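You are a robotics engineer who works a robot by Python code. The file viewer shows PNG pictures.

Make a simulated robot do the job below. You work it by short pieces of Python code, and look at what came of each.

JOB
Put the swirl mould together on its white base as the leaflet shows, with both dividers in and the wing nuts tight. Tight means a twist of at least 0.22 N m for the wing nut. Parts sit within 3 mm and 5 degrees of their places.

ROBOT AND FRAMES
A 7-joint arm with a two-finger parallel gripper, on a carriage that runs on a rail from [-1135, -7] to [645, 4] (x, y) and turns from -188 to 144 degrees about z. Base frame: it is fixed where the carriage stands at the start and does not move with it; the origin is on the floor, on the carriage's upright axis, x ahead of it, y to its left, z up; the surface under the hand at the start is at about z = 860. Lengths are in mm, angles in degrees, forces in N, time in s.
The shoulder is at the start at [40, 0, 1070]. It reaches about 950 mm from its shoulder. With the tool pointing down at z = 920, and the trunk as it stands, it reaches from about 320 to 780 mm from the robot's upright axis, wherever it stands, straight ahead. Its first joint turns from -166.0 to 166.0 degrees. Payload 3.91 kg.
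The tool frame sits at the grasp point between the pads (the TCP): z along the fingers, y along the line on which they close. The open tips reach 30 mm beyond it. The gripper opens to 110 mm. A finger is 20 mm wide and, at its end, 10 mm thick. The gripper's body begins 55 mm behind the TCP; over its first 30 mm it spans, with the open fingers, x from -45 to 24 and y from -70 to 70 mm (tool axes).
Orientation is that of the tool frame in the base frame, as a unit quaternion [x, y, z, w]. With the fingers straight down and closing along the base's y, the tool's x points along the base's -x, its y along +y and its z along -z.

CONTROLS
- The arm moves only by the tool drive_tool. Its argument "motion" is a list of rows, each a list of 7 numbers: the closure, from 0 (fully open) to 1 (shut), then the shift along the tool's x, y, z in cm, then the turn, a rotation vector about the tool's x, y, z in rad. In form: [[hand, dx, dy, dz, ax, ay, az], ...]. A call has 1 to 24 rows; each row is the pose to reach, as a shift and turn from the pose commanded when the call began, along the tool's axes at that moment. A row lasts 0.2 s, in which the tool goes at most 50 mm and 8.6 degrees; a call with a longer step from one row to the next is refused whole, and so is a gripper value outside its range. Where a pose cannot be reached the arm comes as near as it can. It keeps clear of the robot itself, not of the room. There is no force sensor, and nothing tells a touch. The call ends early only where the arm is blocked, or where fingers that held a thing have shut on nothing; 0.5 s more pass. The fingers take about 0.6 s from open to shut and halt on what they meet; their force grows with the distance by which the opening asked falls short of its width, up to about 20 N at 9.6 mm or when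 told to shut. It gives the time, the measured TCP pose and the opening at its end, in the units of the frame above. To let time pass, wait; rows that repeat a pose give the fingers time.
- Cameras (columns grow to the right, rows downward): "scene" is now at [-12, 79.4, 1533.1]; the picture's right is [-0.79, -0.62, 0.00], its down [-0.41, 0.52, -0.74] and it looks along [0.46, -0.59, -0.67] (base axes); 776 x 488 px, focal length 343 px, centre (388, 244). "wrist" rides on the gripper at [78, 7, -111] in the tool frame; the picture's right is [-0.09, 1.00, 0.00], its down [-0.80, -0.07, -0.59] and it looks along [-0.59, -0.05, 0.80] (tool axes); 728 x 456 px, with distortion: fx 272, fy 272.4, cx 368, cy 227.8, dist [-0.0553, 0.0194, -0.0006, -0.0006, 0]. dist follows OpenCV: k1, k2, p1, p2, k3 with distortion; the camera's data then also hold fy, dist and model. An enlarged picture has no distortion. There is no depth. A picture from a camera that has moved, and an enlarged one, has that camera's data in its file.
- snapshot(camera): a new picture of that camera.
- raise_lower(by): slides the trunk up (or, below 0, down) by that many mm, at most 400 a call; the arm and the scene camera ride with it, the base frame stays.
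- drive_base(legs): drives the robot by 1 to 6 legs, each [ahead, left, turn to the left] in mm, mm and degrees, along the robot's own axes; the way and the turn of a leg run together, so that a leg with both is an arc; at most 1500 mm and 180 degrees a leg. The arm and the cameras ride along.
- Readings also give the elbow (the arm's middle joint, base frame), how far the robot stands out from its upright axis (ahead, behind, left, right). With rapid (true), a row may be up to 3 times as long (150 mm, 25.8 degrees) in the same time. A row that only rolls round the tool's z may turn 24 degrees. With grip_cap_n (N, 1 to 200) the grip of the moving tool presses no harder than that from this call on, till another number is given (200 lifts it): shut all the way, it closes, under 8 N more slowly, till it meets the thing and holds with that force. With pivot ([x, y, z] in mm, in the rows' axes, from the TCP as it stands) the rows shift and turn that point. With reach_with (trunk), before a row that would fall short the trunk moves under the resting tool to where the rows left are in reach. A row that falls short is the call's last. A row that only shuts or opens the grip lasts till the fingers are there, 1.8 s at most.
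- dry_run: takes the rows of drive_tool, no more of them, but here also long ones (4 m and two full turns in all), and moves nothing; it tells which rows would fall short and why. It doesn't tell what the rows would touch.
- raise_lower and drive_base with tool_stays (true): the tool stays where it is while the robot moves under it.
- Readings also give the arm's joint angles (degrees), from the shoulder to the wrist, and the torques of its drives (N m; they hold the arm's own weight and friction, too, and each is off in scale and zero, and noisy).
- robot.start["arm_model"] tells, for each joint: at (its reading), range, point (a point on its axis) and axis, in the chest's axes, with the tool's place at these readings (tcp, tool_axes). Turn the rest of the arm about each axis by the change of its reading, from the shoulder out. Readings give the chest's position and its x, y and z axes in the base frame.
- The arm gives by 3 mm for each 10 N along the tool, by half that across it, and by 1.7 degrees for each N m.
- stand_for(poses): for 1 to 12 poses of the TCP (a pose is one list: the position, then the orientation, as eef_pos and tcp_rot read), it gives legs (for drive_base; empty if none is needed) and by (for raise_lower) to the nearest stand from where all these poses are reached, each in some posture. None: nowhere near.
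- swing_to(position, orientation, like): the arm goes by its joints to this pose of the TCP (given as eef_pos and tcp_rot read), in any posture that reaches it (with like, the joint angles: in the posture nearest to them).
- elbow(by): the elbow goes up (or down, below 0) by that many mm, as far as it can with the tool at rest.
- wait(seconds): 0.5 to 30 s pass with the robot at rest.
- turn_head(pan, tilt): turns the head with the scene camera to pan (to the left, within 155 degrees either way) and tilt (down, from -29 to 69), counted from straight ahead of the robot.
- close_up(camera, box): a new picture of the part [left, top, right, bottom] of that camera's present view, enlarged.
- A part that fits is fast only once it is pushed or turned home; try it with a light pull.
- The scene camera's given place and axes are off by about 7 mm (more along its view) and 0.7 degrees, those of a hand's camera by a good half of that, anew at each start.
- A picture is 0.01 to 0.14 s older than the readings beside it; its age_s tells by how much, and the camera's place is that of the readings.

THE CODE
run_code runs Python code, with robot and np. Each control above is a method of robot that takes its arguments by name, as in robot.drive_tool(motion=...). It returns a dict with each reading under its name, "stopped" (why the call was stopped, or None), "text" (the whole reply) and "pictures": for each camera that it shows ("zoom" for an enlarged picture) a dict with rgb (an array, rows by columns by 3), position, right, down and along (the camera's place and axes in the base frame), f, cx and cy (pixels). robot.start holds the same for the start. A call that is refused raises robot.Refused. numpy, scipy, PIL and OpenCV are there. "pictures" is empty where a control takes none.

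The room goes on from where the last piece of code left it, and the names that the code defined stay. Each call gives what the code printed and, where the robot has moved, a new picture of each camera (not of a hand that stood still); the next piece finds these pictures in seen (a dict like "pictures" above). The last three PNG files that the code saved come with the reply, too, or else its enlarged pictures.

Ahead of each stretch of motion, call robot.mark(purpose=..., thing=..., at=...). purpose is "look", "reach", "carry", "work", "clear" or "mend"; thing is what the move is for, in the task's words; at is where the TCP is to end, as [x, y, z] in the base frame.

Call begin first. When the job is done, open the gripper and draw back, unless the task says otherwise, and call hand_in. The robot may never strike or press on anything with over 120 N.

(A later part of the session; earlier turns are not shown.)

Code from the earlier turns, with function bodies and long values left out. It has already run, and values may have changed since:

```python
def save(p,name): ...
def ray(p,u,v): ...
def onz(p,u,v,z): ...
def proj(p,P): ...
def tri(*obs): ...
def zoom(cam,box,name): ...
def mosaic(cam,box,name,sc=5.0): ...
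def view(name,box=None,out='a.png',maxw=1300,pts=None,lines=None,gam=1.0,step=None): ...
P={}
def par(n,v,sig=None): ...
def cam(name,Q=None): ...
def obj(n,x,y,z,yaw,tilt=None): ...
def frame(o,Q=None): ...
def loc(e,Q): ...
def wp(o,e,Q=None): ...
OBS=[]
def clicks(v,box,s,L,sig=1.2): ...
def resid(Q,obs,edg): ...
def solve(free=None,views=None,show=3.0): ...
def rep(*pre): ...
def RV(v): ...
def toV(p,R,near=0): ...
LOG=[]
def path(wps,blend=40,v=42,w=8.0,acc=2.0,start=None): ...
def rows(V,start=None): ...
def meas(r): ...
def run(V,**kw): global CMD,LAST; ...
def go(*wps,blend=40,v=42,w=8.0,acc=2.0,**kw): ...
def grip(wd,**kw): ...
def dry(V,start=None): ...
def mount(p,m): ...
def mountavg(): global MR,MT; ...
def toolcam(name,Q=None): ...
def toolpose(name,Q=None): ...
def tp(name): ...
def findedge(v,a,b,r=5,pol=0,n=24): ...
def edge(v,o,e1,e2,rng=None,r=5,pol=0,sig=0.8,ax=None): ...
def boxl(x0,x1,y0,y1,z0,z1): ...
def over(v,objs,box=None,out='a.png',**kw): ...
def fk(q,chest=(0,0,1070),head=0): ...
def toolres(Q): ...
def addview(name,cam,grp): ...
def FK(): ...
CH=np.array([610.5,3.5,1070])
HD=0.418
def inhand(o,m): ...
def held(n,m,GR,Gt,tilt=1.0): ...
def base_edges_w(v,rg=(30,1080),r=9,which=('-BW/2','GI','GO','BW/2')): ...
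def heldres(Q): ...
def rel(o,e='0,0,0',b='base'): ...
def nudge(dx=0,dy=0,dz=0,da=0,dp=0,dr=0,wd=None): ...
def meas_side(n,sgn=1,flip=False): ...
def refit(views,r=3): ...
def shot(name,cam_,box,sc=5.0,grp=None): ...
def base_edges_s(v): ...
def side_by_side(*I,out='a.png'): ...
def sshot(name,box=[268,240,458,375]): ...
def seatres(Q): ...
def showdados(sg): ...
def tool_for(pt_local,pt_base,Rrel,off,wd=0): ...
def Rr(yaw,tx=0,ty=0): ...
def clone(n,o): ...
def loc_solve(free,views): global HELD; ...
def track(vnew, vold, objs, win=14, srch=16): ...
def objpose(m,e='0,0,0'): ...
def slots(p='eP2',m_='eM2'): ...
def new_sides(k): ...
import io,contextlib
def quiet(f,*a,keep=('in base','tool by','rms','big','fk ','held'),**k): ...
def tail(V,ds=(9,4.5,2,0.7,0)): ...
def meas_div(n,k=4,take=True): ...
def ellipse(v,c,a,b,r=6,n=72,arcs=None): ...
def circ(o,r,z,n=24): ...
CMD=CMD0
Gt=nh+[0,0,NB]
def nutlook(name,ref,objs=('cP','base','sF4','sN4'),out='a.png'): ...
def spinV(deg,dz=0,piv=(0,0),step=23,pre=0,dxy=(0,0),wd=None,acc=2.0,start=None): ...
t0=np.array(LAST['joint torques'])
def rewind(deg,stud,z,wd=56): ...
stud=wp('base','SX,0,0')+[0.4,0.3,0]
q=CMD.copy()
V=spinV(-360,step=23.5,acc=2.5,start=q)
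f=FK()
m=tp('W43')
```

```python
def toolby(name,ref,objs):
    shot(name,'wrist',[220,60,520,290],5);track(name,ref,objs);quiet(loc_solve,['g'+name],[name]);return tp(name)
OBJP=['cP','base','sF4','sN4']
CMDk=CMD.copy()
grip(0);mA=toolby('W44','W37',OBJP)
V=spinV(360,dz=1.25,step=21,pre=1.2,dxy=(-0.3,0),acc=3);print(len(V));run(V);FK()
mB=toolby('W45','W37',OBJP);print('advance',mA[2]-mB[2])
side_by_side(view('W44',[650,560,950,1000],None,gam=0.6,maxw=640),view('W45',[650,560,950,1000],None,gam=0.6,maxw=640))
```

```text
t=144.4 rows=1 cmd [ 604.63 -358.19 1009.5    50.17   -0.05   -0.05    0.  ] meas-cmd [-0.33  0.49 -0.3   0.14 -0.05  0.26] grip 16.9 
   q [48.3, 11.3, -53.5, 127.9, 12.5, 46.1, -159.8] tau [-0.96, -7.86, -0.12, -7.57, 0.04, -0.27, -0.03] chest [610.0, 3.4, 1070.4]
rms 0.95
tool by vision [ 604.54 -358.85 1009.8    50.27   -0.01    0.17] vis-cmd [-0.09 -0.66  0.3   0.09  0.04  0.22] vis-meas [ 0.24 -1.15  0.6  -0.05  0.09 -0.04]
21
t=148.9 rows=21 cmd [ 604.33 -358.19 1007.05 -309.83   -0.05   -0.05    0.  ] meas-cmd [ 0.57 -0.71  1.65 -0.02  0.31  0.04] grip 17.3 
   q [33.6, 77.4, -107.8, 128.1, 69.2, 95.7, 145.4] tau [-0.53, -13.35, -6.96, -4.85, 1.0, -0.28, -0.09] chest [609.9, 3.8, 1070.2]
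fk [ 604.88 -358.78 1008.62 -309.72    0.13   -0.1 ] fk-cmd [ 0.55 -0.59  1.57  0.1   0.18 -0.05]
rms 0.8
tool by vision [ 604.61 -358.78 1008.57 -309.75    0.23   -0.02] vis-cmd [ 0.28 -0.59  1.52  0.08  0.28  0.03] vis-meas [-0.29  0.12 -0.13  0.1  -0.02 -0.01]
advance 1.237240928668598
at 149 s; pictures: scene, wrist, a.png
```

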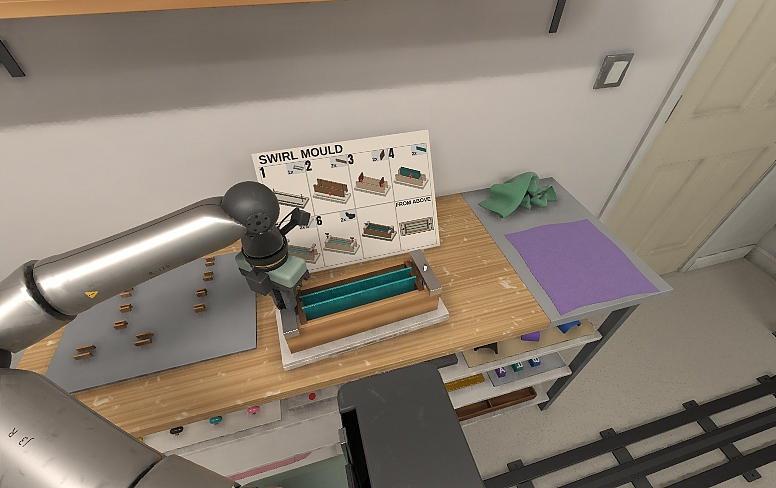

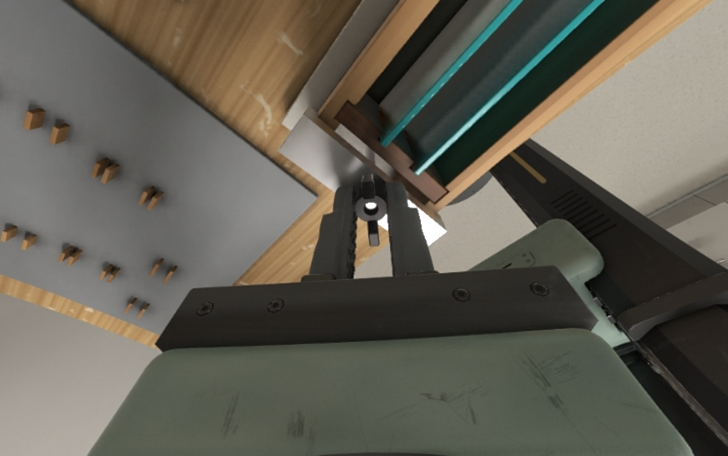

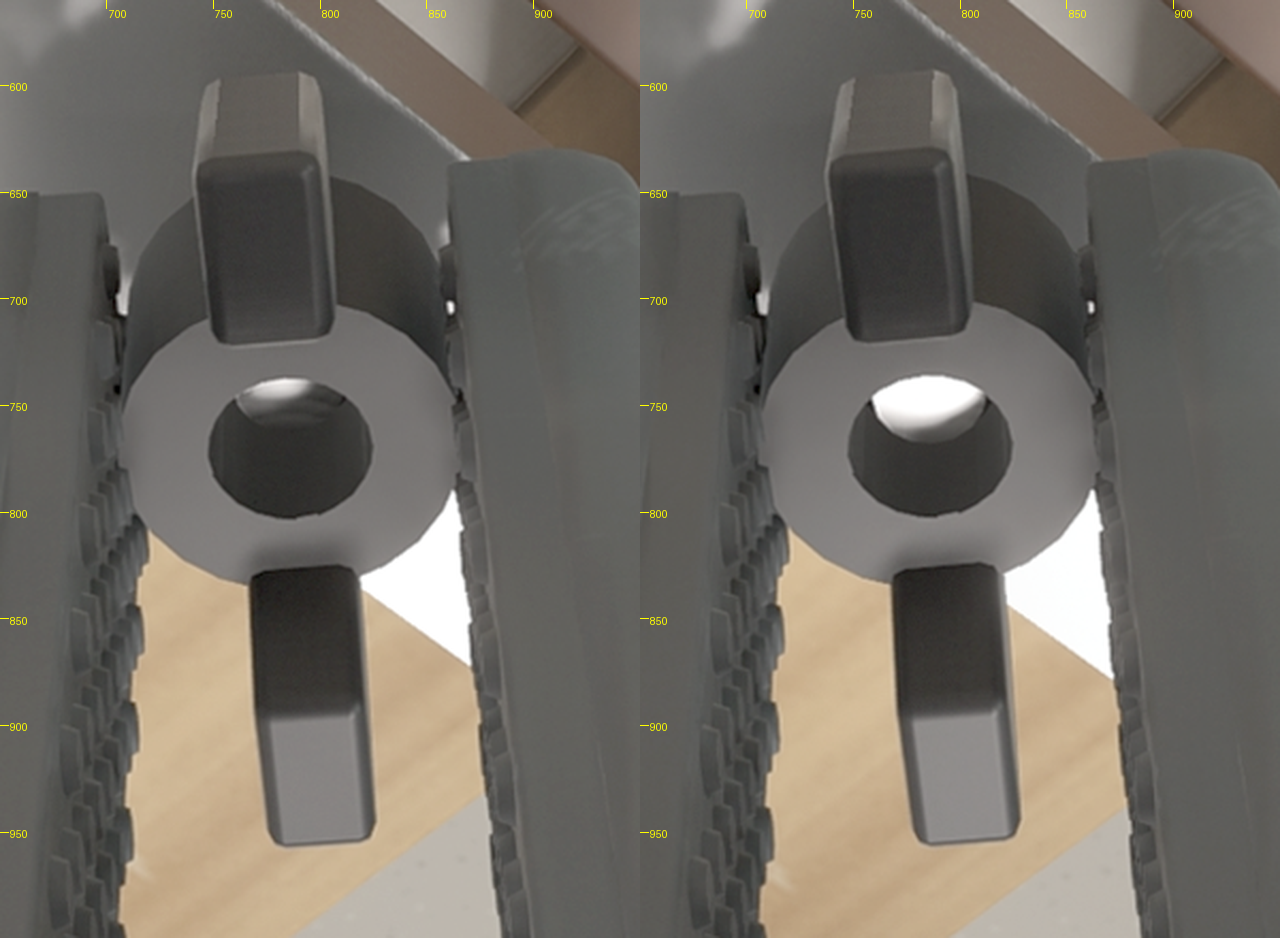

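```python
def regrip(stud,z,deg=360):
    q=CMD.copy();q[6]=56
    s=q.copy();s[:3]=[stud[0],stud[1],z]
    V=spinV(-deg,step=23.5,acc=2.5,start=s);e_=V[-1].copy();e_[6]=0
    r=run(np.vstack([q,V,e_]));assert 16<r['grip_width']<18.5;return r
stud=wp('base','SX,0,0')+[0.15,0.35,0]
for i in range(2):
    regrip(stud,1008.3);mA=toolby('W44','W37',OBJP)
    run(spinV(360,dz=1.25,step=23,pre=0.3,acc=3));mB=toolby('W45','W37',OBJP);print('advance',mA[2]-mB[2])
    OBS[:]=[o for o in OBS if o[0] not in('W44','W45')]
    if abs(LAST['joint torques'][6]+0.08)>0.13: break
sshot('S45',[220,240,350,375])
side_by_side(view('W44',[650,560,950,1000],None,gam=0.6,maxw=640),view('W45',[650,560,950,1000],None,gam=0.6,maxw=640));view('S45',[280,280,520,620],'b.png',gam=0.6)
```

```text
t=154.0 rows=20 cmd [ 604.38 -358.14 1008.3    50.17   -0.05   -0.05    0.  ] meas-cmd [-0.48 -1.16  0.8   0.14  0.01  0.41] grip 17.0 
   q [47.6, 12.1, -54.6, 128.0, 13.6, 45.9, -161.0] tau [-0.62, -7.63, -0.55, -7.33, 0.04, -0.2, -0.09] chest [609.9, 4.0, 1070.1]
rms 3.03
  big ('W44', 'cP', '-CL/2,CW/2,0')  [-2.1  3.1]
  big ('W44', 'cP', 'CL/2,CW/2,0')  [1.4 4.6]
  big ('W44', 'sN4', '-DI,ST/2-DD,SH')  [1.2 4.4]
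  big ('W44', 'cP', '-CL/2,-CW/2,0')  [-0.6 -5.5]
  big ('W44', 'cP', 'CL/2,CW/2,0')  [-0.2 -4.3]
  big ('W44', 'base', 'BL/2,-BW/2,0')  [ 0.3 -3.3]
  big ('W44', 'sF4', 'DI,ST/2-DD,SH')  [ 1.1 -5.2]
  big ('W44', 'sF4', 'DO,ST/2-DD,SH')  [ 0.3 -5.2]
  big ('W44', 'sN4', '-DI,ST/2-DD,SH')  [-0.6 -4.1]
  big ('W44', 'sN4', '-DO,ST/2-DD,SH')  [-2.3 -6.5]
tool by vision [ 604.46 -359.14 1008.8    50.33   -0.07    0.25] vis-cmd [ 0.08 -1.    0.5   0.15 -0.02  0.3 ] vis-meas [ 0.56  0.16 -0.3   0.02 -0.03 -0.11]
t=158.1 rows=19 cmd [ 604.38 -358.14 1006.75 -309.83   -0.05   -0.05    0.  ] meas-cmd [ 0.32 -0.56  0.15 -0.12  0.09 -0.31] grip 17.0 
   q [33.8, 77.3, -107.6, 128.2, 69.4, 95.5, 145.4] tau [-0.28, -14.18, -7.45, -3.72, 0.25, -0.23, -0.07] chest [610.8, 4.5, 1070.0]
rms 2.83
  big ('W45', 'cP', '-CL/2,-CW/2,0')  [-1.5  4.4]
  big ('W45', 'cP', 'CL/2,CW/2,0')  [1.7 4.2]
  big ('W45', 'base', 'BL/2,-BW/2,0')  [1.5 3.5]
  big ('W45', 'sF4', 'DI,ST/2-DD,SH')  [0.1 4.6]
  big ('W45', 'sF4', 'DO,ST/2-DD,SH')  [-0.2  4.1]
  big ('W45', 'sN4', '-DI,ST/2-DD,SH')  [1.4 4. ]
  big ('W45', 'cP', '-CL/2,-CW/2,0')  [-0.6 -3.4]
  big ('W45', 'cP', 'CL/2,CW/2,0')  [ 0.2 -3.9]
  big ('W45', 'sF4', 'DI,ST/2-DD,SH')  [ 0. -3.]
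  big ('W45', 'sF4', 'DO,ST/2-DD,SH')  [-0.4 -3.3]
  big ('W45', 'sN4', '-DI,ST/2-DD,SH')  [-0.3 -3.8]
  big ('W45', 'sN4', '-DO,ST/2-DD,SH')  [-1.9 -6.2]
tool by vision [ 604.16 -359.06 1007.93 -309.9     0.19   -0.24] vis-cmd [-0.22 -0.92  1.18 -0.07  0.24 -0.19] vis-meas [-0.54 -0.36  1.03  0.05  0.15  0.12]
advance 0.8688881496095746
t=163.3 rows=20 cmd [ 604.38 -358.14 1008.3    50.17   -0.05   -0.05    0.  ] meas-cmd [-0.28  0.04  1.6   0.14  0.2  -0.01] grip 17.0 
   q [46.9, 11.6, -55.1, 128.1, 13.3, 45.8, -160.6] tau [-0.55, -7.38, -0.39, -7.15, -0.07, -0.16, -0.07] chest [610.7, 2.9, 1071.1]
rms 0.96
tool by vision [ 604.4  -359.13 1009.26   50.29    0.22    0.05] vis-cmd [ 0.02 -0.99  0.96  0.12  0.27  0.1 ] vis-meas [ 0.3  -1.03 -0.64 -0.02  0.07  0.11]
t=167.5 rows=19 cmd [ 604.38 -358.14 1006.75 -309.83   -0.05   -0.05    0.  ] meas-cmd [ 0.42  0.24  1.65 -0.12  0.04 -0.21] grip 17.0 
   q [34.0, 77.8, -107.8, 128.2, 69.6, 96.2, 145.1] tau [0.22, -12.96, -6.27, -3.02, 0.16, -0.61, -0.02] chest [610.9, 3.1, 1071.5]
rms 0.84
tool by vision [ 604.18 -359.04 1008.08 -309.86   -0.04   -0.32] vis-cmd [-0.2  -0.9   1.33 -0.03  0.01 -0.27] vis-meas [-0.62 -1.14 -0.32  0.09 -0.03 -0.07]
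advance 1.1885984789176973
b.png box [280, 280, 520, 620] scale 2.9412
at 167 s; pictures: scene, wrist, a.png, b.png
```

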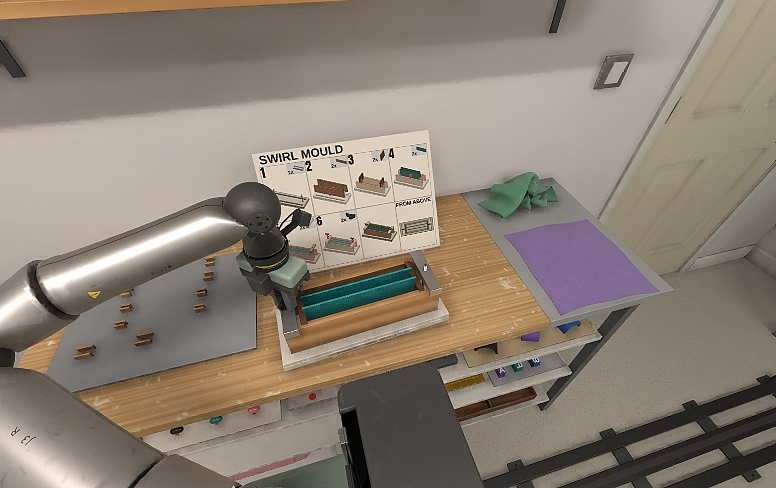

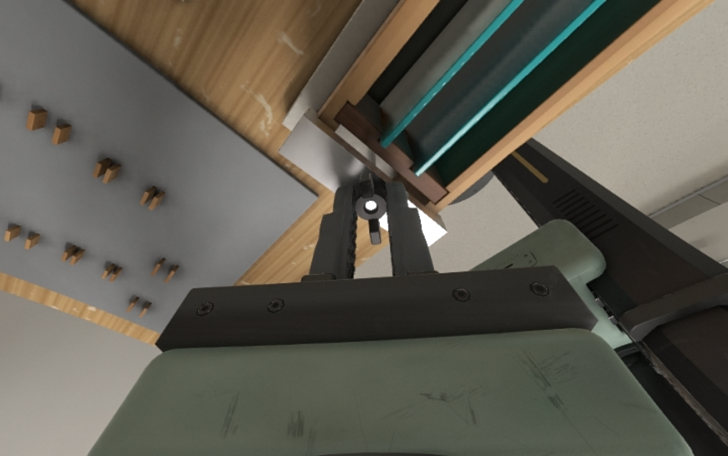

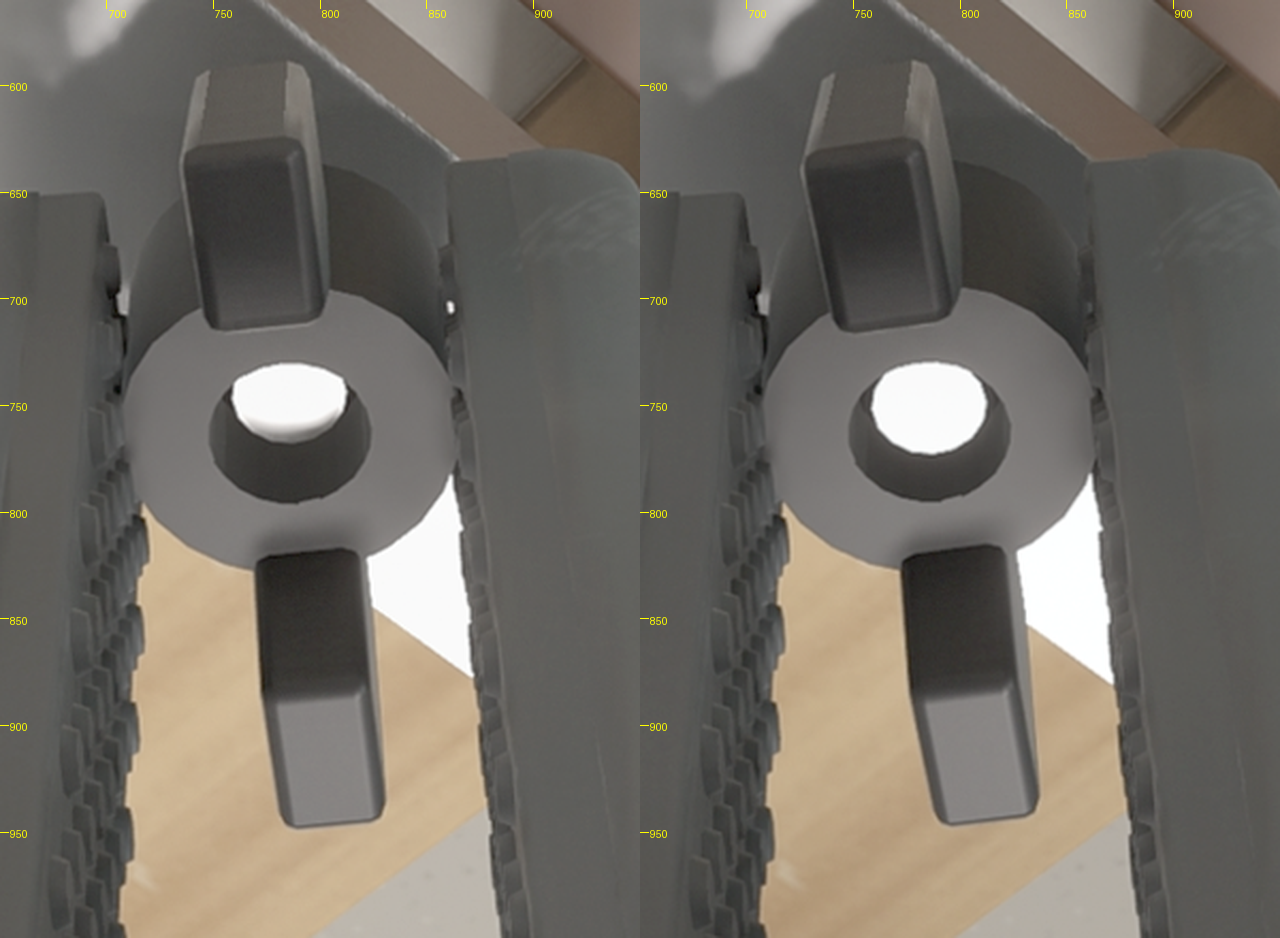

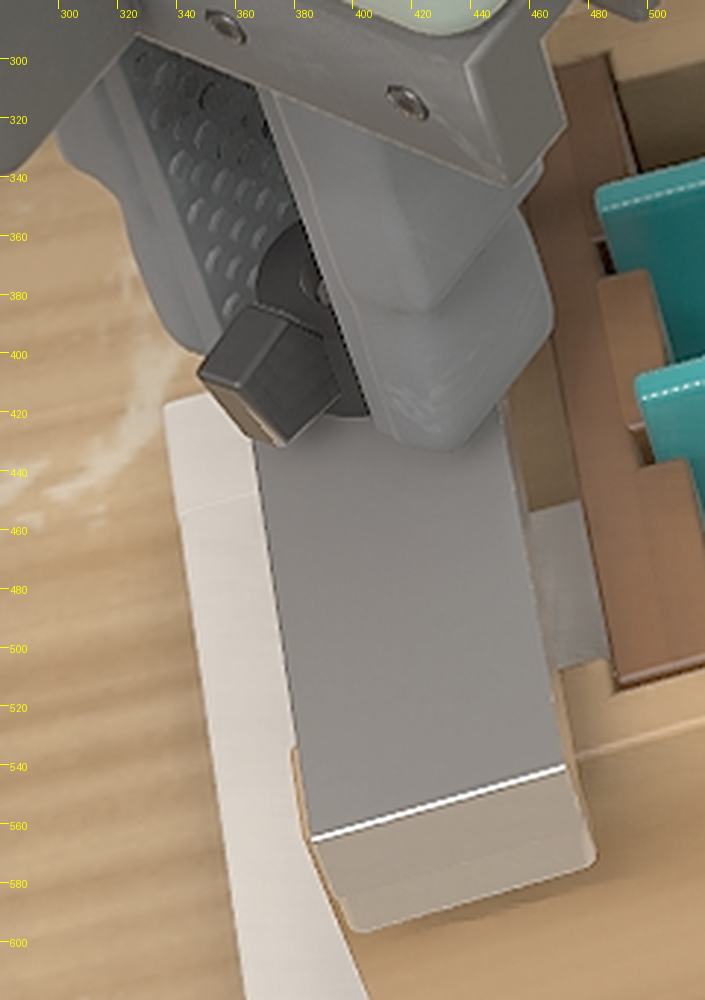

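```python
def toolby(name,ref,objs):
    OBS[:]=[o for o in OBS if o[0]!=name]
    shot(name,'wrist',[220,60,520,290],5);track(name,ref,objs);quiet(loc_solve,['g'+name],[name]);return tp(name)
stud=wp('base','SX,0,0')+[0.15,0.6,0]
regrip(stud,1008.0);mA=toolby('W44','W37',OBJP)
run(spinV(360,dz=1.25,step=23,pre=0.3,acc=3));mB=toolby('W45','W37',OBJP);print('advance',mA[2]-mB[2])
side_by_side(view('W44',[650,560,950,1000],None,gam=0.6,maxw=640),view('W45',[650,560,950,1000],None,gam=0.6,maxw=640));view('W45',[730,700,850,820],'b.png',gam=0.6)
```

```text
t=172.6 rows=20 cmd [ 604.38 -357.89 1008.     50.17   -0.05   -0.05    0.  ] meas-cmd [ 0.92  0.59  0.1  -0.02  0.2  -0.01] grip 17.0 
   q [48.1, 11.2, -53.6, 128.2, 12.6, 45.7, -159.8] tau [-0.56, -7.39, -0.18, -7.25, 0.1, -0.17, -0.11] chest [610.7, 3.9, 1068.8]
rms 0.87
tool by vision [ 604.75 -358.55 1008.53   50.23    0.05   -0.01] vis-cmd [ 0.37 -0.66  0.53  0.06  0.1   0.04] vis-meas [-0.55 -1.25  0.43  0.07 -0.1   0.04]
t=176.7 rows=19 cmd [ 604.38 -357.89 1006.45 -309.83   -0.05   -0.05    0.  ] meas-cmd [ 0.22 -0.21  1.25 -0.12 -0.16 -0.05] grip 16.0 
   q [33.8, 77.4, -107.7, 128.1, 69.2, 95.8, 145.3] tau [-0.73, -13.26, -6.73, -4.05, 0.29, 0.01, -0.05] chest [610.6, 4.0, 1069.2]
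rms 0.92
tool by vision [ 604.17 -359.38 1007.59 -309.86   -0.1     0.01] vis-cmd [-0.21 -1.49  1.14 -0.03 -0.05  0.06] vis-meas [-0.43 -1.28 -0.11  0.08  0.1   0.1 ]
advance 0.9423458721762472
b.png box [730, 700, 850, 820] scale 8.3333
at 177 s; pictures: scene, wrist, a.png, b.png
```

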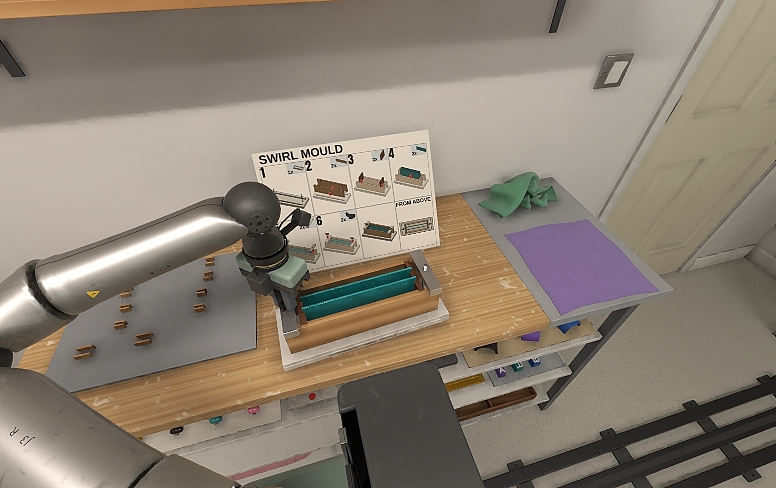

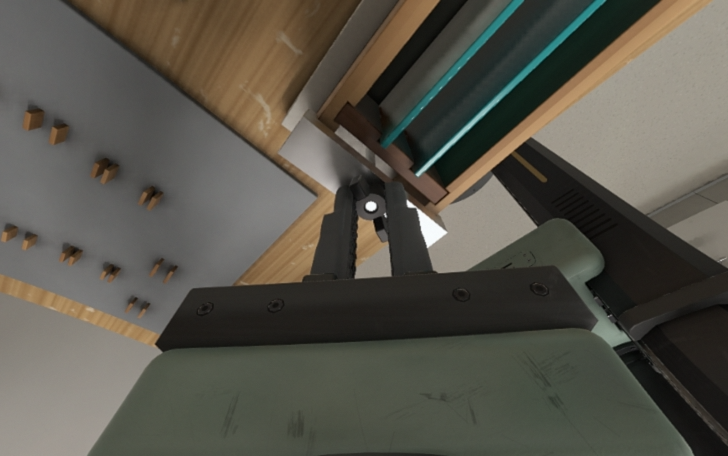

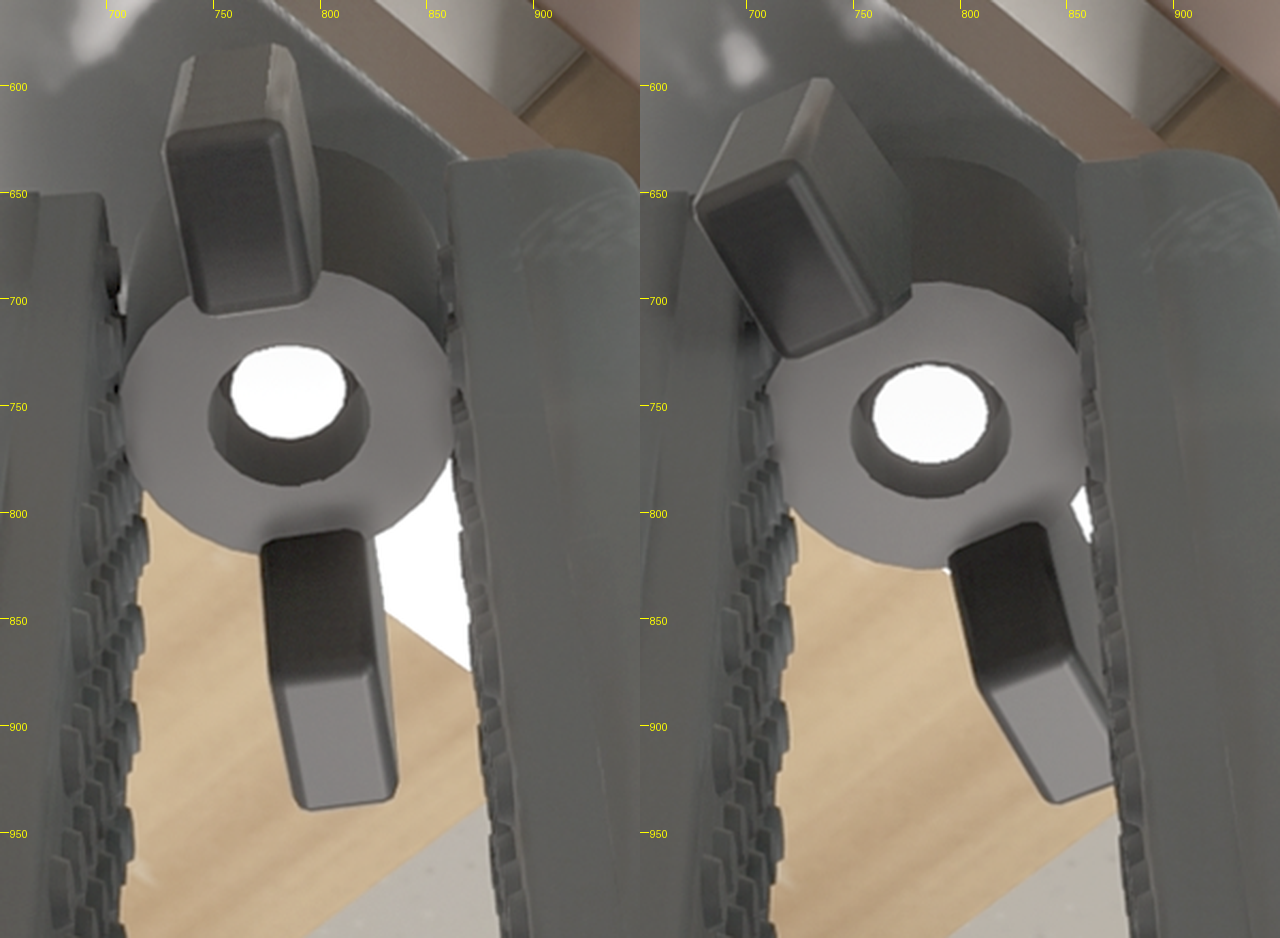

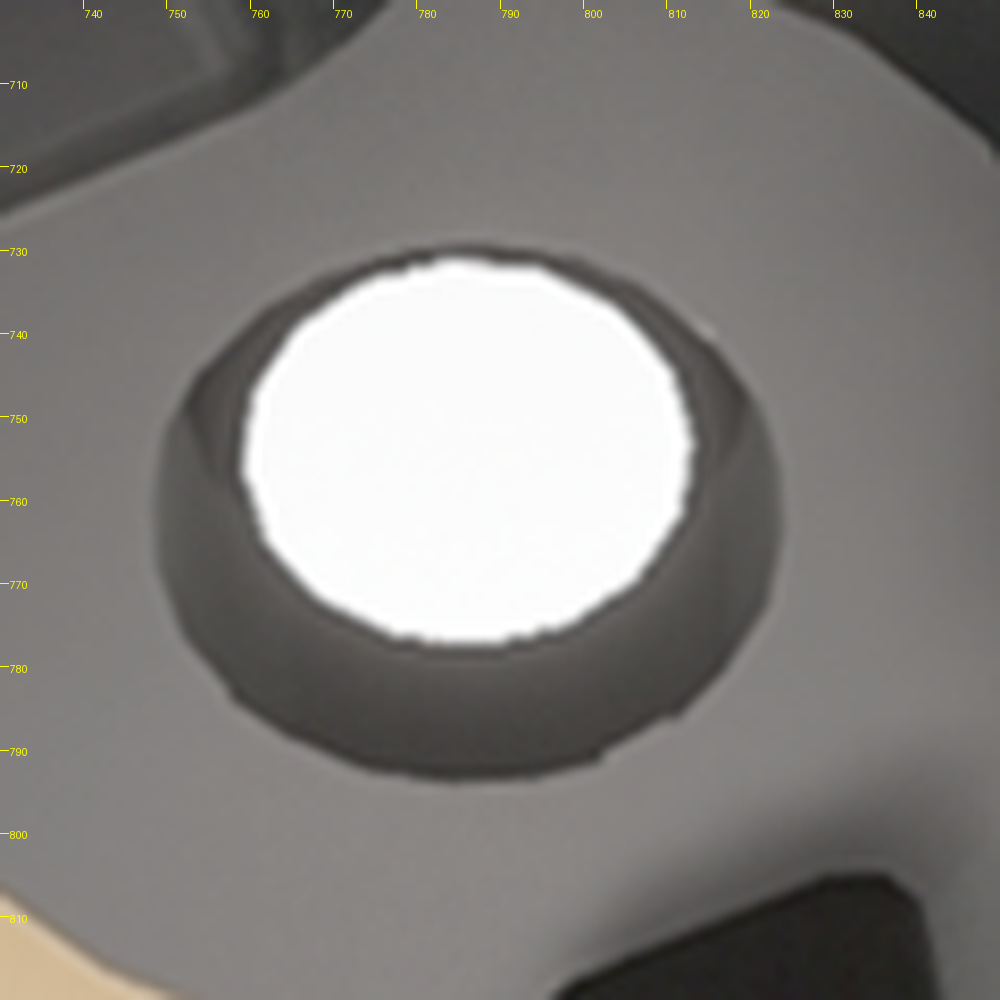

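```python
tz=np.array([l[3][6] for l in LOG[:45]]);print('zero',tz.mean(),tz.std());TZ7=tz.mean()
run(spinV(18,dz=0.05,step=8,acc=1.5));mB=toolby('W44','W37',OBJP);print('twist',LAST['joint torques'][6]-TZ7)
side_by_side(view('W45',[650,560,950,1000],None,gam=0.6,maxw=640),view('W44',[650,560,950,1000],None,gam=0.6,maxw=640))
```

```text
zero -0.08444444444444443 0.03549995652927264
t=177.8 rows=4 cmd [ 604.38 -357.89 1006.4  -327.83   -0.06   -0.03    0.  ] meas-cmd [ 0.12 -0.11  1.3   0.24 -0.02 -0.11] grip 15.9 
   q [34.6, 79.9, -108.8, 128.2, 70.3, 98.3, 162.2] tau [-0.32, -13.46, -6.71, -3.42, 0.16, 0.03, 0.07] chest [610.9, 4.5, 1070.7]
rms 1.42
  big ('W44', 'sF4', 'DI,ST/2-DD,SH')  [-3.1  0.1]
tool by vision [ 604.08 -359.07 1007.02 -327.59   -0.05   -0.03] vis-cmd [-0.3  -1.18  0.62  0.24  0.02  0.  ] vis-meas [-0.42 -1.07 -0.68 -0.    0.03  0.11]
twist 0.15444444444444444
at 178 s; pictures: scene, wrist, a.png
```

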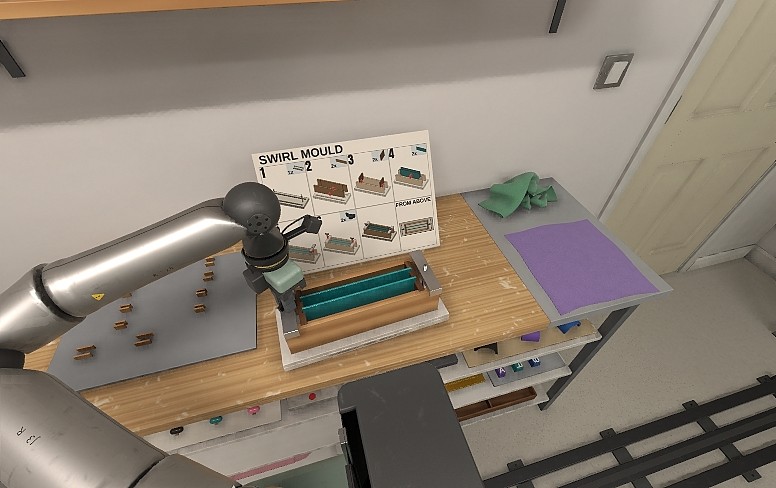

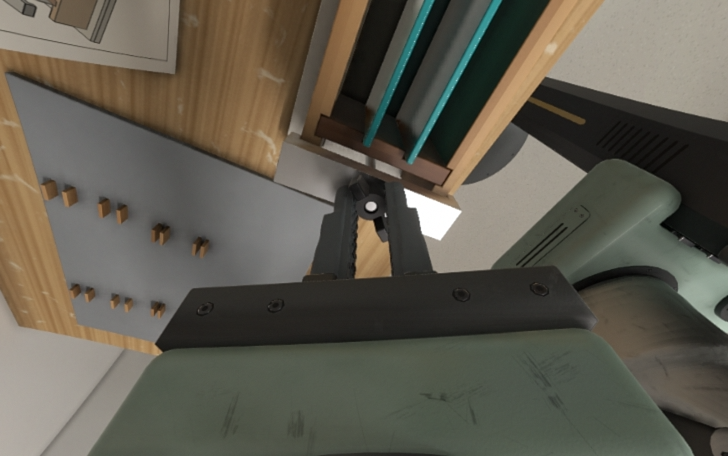

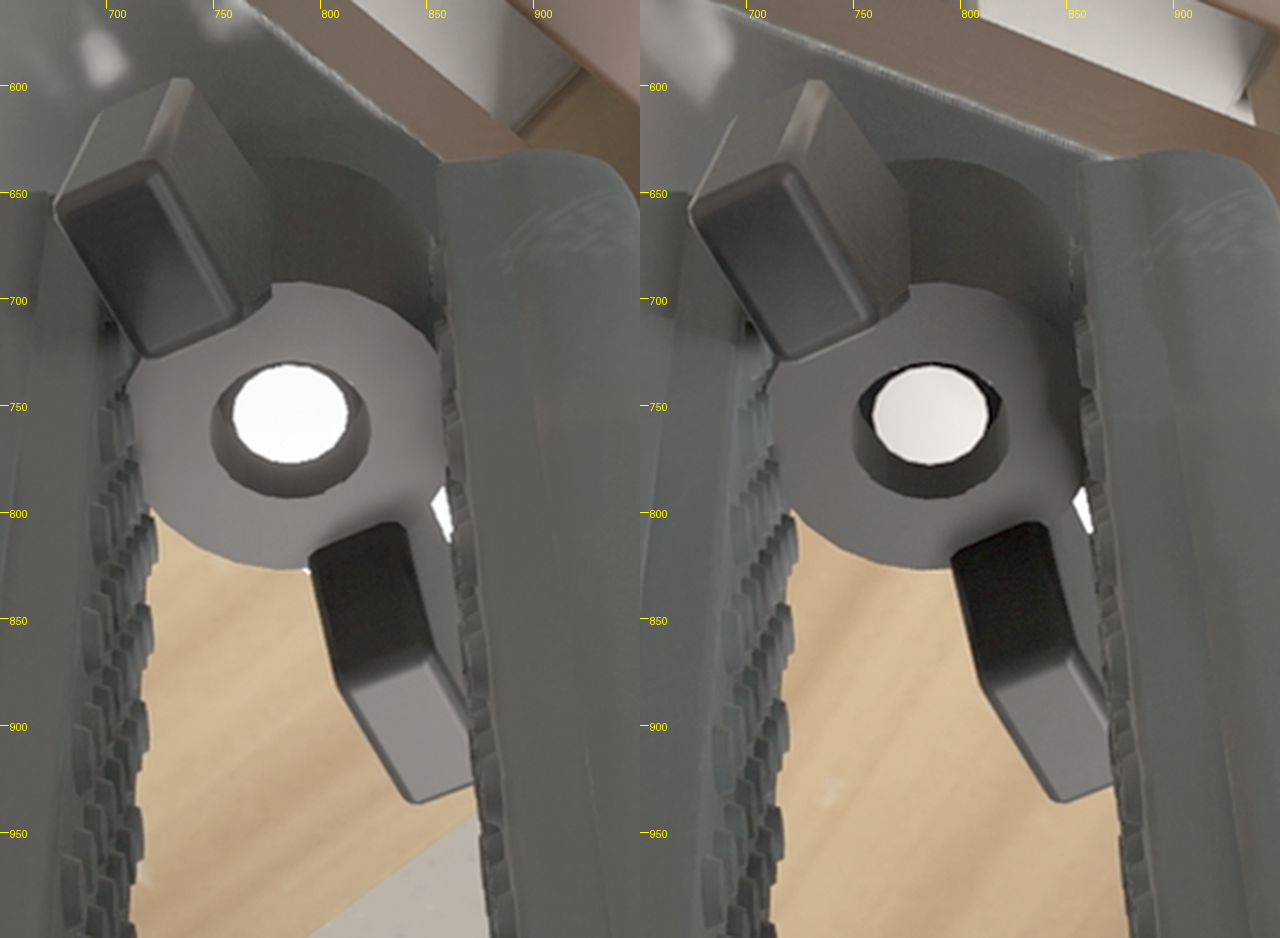

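```python
regrip(stud+[0,0.2,0],1007.0,deg=180)
def tighten(goal=0.36,step=15,nmax=6):
    out=[]
    for i in range(nmax):
        r=quiet(run,spinV(step,dz=step*1.25/360,step=10,acc=1.0),keep=('STOP',));f=fk(r['joint angles'],CH,HD)
        tw=r['joint torques'][6]-TZ7;out.append(tw);print(f"yaw {CMD[3]:.0f} twist {tw:.2f} grip {r['grip_width']} yaw lag {f[3]-CMD[3]:.2f} pos",(f-CMD[:6])[:3].round(1),r['joint torques'])
        if tw>=goal or r['grip_width']>20: break
    return out
tighten()
shot('W46','wrist',[220,60,520,290],5);over('W46',['base','cP','sF4','sN4'],out='a.png');view('W46',[550,500,1050,1000],'c.png',gam=0.6)
```

```text
t=181.5 rows=13 cmd [ 604.38 -357.69 1007.   -147.83    0.06    0.03    0.  ] meas-cmd [ 0.22 -0.51  0.8  -0.02  0.11 -0.22] grip 16.0 
   q [27.6, 48.4, -94.0, 128.0, 53.1, 68.5, -1.5] tau [-0.83, -10.53, -5.36, -6.73, 0.35, -0.17, -0.04] chest [609.8, 5.8, 1068.7]
Traceback (most recent call last):
  File "code82", line 2, in <module>
    regrip(stud+[0,0.2,0],1007.0,deg=180)
    ~~~~~~^^^^^^^^^^^^^^^^^^^^^^^^^^^^^^^
  File "code79", line 6, in regrip
    r=run(np.vstack([q,V,e_]));assert 16<r['grip_width']<18.5;return r
                                      ^^^^^^^^^^^^^^^^^^^^^^^
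AssertionError
at 182 s; pictures: scene, wrist
```

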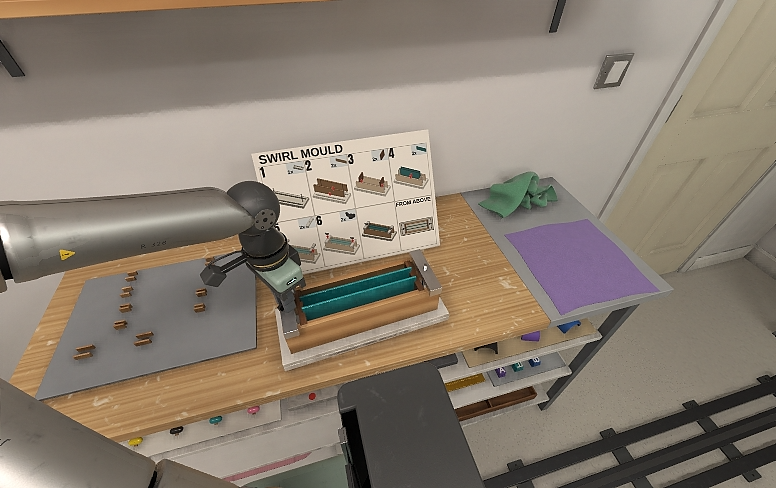

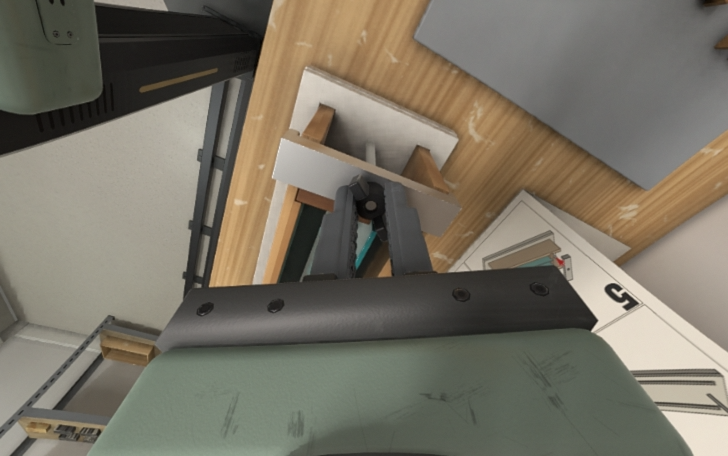

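```python
def regrip(stud,z,deg=360):
    q=CMD.copy();q[6]=56
    s=q.copy();s[:3]=[stud[0],stud[1],z]
    V=spinV(-deg,step=23.5,acc=2.5,start=s);e_=V[-1].copy();e_[6]=0
    r=run(np.vstack([q,V,e_]));assert 15<r['grip_width']<18.8;return r
def tighten(goal=0.36,step=15,nmax=6):
    out=[]
    for i in range(nmax):
        with contextlib.redirect_stdout(io.StringIO()): r=run(spinV(step,dz=step*1.25/360,step=10,acc=1.0))
        f=fk(r['joint angles'],CH,HD)
        tw=r['joint torques'][6]-TZ7;out.append(tw);print(f"yaw {CMD[3]:.0f} twist {tw:.2f} grip {r['grip_width']} yaw lag {f[3]-CMD[3]:.2f} pos",(f-CMD[:6])[:3].round(1),r['joint torques'])
        if tw>=goal or r['grip_width']>20: break
    return out
tighten()
shot('W46','wrist',[220,60,520,290],5);over('W46',['base','cP','sF4','sN4'],out='a.png');view('W46',[550,500,1050,1000],'c.png',gam=0.6)
```

```text
yaw -163 twist 0.30 grip 16.0 yaw lag 0.73 pos [-0.3 -0.4 -0.5] [-0.56, -10.71, -6.22, -5.66, 0.35, -0.08, 0.22]
yaw -178 twist 0.39 grip 16.1 yaw lag 0.58 pos [-0.2 -0.2 -0. ] [-1.03, -11.36, -5.35, -5.32, 0.63, 0.33, 0.31]
a.png box [0, 0, 1561, 1179] scale 0.8328
c.png box [550, 500, 1050, 1000] scale 2.0
at 183 s; pictures: scene, wrist, a.png, c.png
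```

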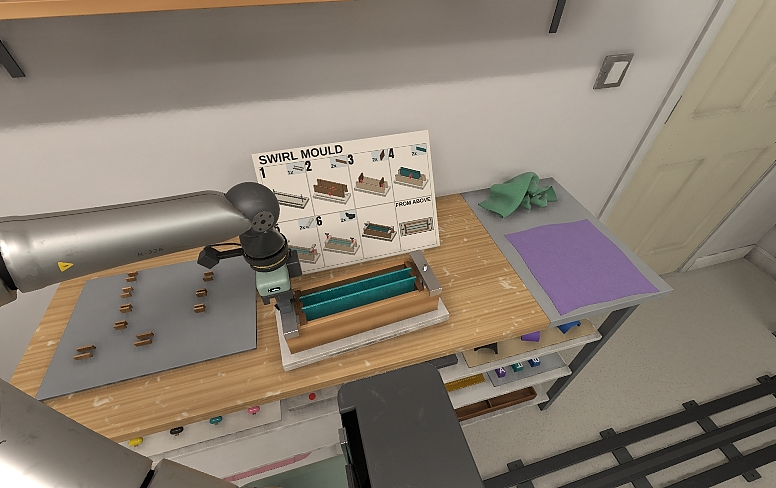

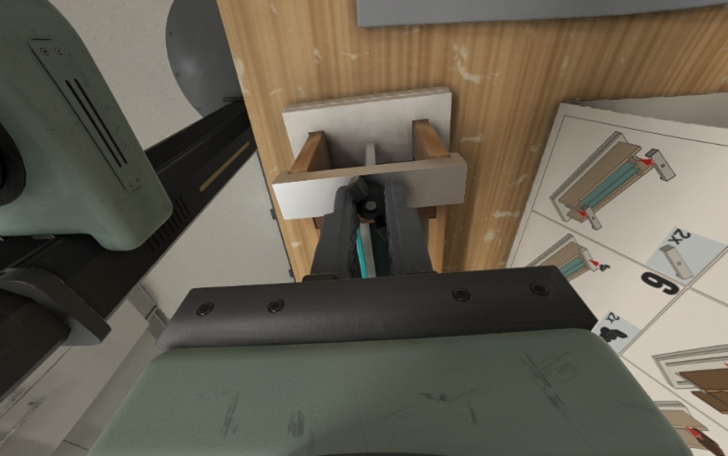

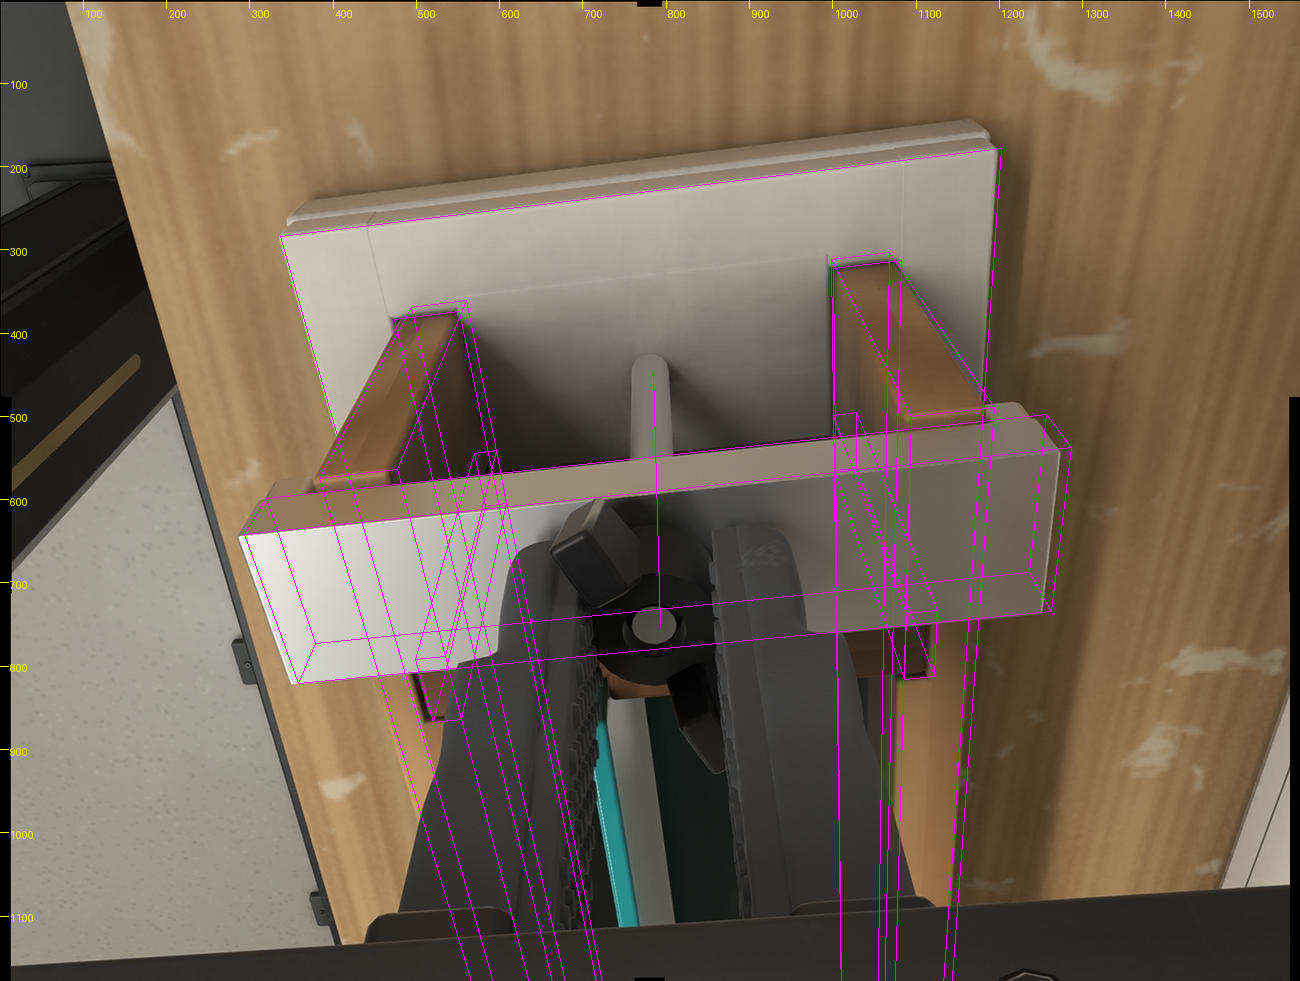

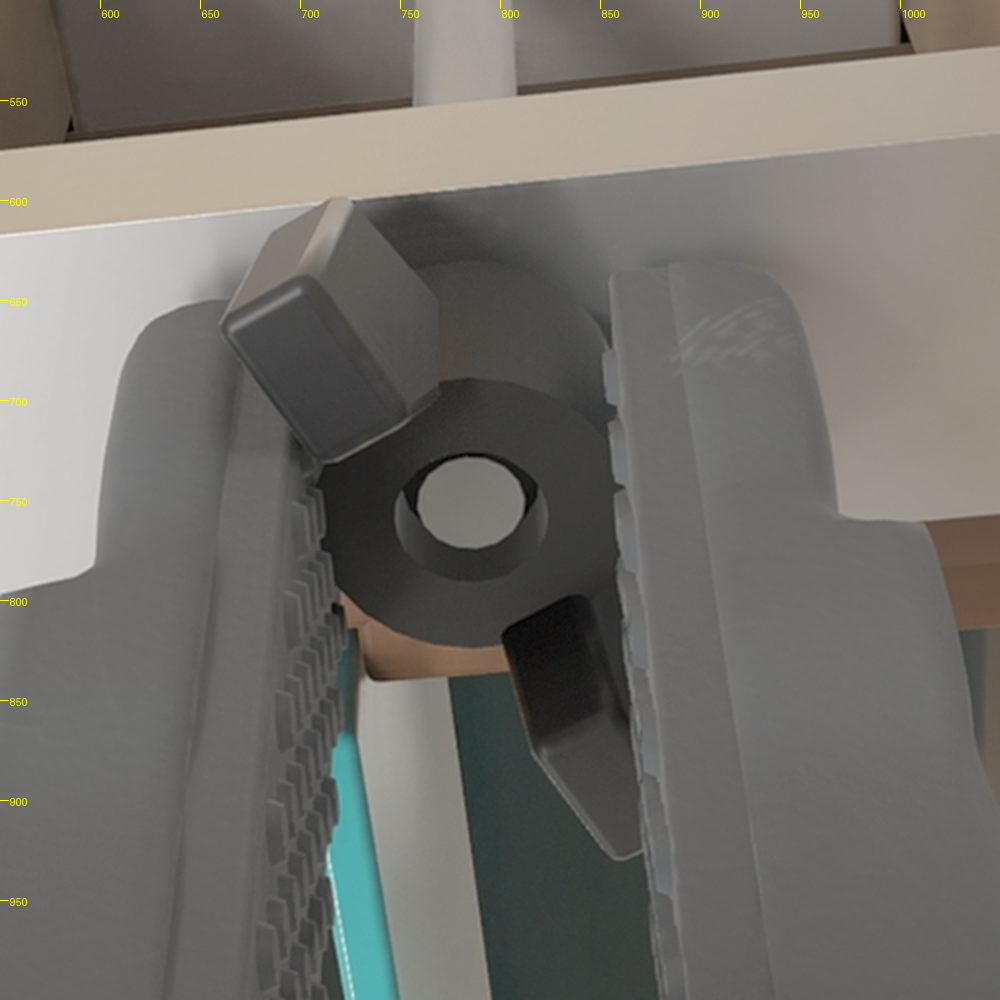

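```python
robot.mark(purpose='clear',thing='first wing nut',at=[604,-358,1060])
grip(40)
ctr=wp('n2','0,0,NH');e=np.r_[ctr[:2],893];A=P['n2.a']-180;print(e,A)
robot.mark(purpose='reach',thing='second wing nut',at=[float(x) for x in e])
c=CMD.copy()
V=tail(path([[c[0],c[1],1070,c[3],0,0,40],[e[0],e[1],985,A,0,0,34],[e[0]+0.5,e[1]+0.5,e[2]-0.3,A,0,0,34]],blend=[25,50],acc=3),(7,3,1,0));print(len(V));run(V)
f=FK();print(f[:3]-e)
shot('W47','wrist',[310,140,431,250],6);over('W47',['n2'],None,'a.png',gam=0.6)
sshot('S47',[250,240,458,375]);view('S47',None,'b.png')
```

```text
t=183.8 rows=1 cmd [ 604.38 -357.69 1006.9  -177.83    0.07   -0.     40.  ] meas-cmd [ 1.02 -0.91 -0.5   0.    0.04  0.01] grip 40.1 
   q [28.4, 55.1, -97.0, 128.3, 57.9, 74.1, 24.0] tau [-0.89, -11.3, -6.55, -4.97, 0.05, -0.16, -0.06] chest [610.5, 3.4, 1070.8]
[1082.34 -302.62  893.  ] -177.91011285371468
20
t=188.1 rows=20 cmd [1082.84 -302.12  892.7  -177.91    0.      0.     34.  ] meas-cmd [-0.94 -0.48  0.4  -0.26 -0.12  0.11] grip 34.1 
   q [-12.9, 82.3, -87.3, 100.6, 82.8, 85.9, 91.1] tau [-0.61, -18.38, -9.17, -2.28, 0.1, -0.21, -0.07] chest [610.5, 3.4, 1070.3]
fk [1082.6  -303.36  893.37 -177.95   -0.11    0.06] fk-cmd [-0.24 -1.25  0.67 -0.04 -0.11  0.06]
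[ 0.26 -0.75  0.37]
a.png box [0, 0, 738, 663] scale 1.5083
b.png box [0, 0, 1253, 812] scale 1.0375
at 188 s; pictures: scene, wrist, a.png, b.png
```

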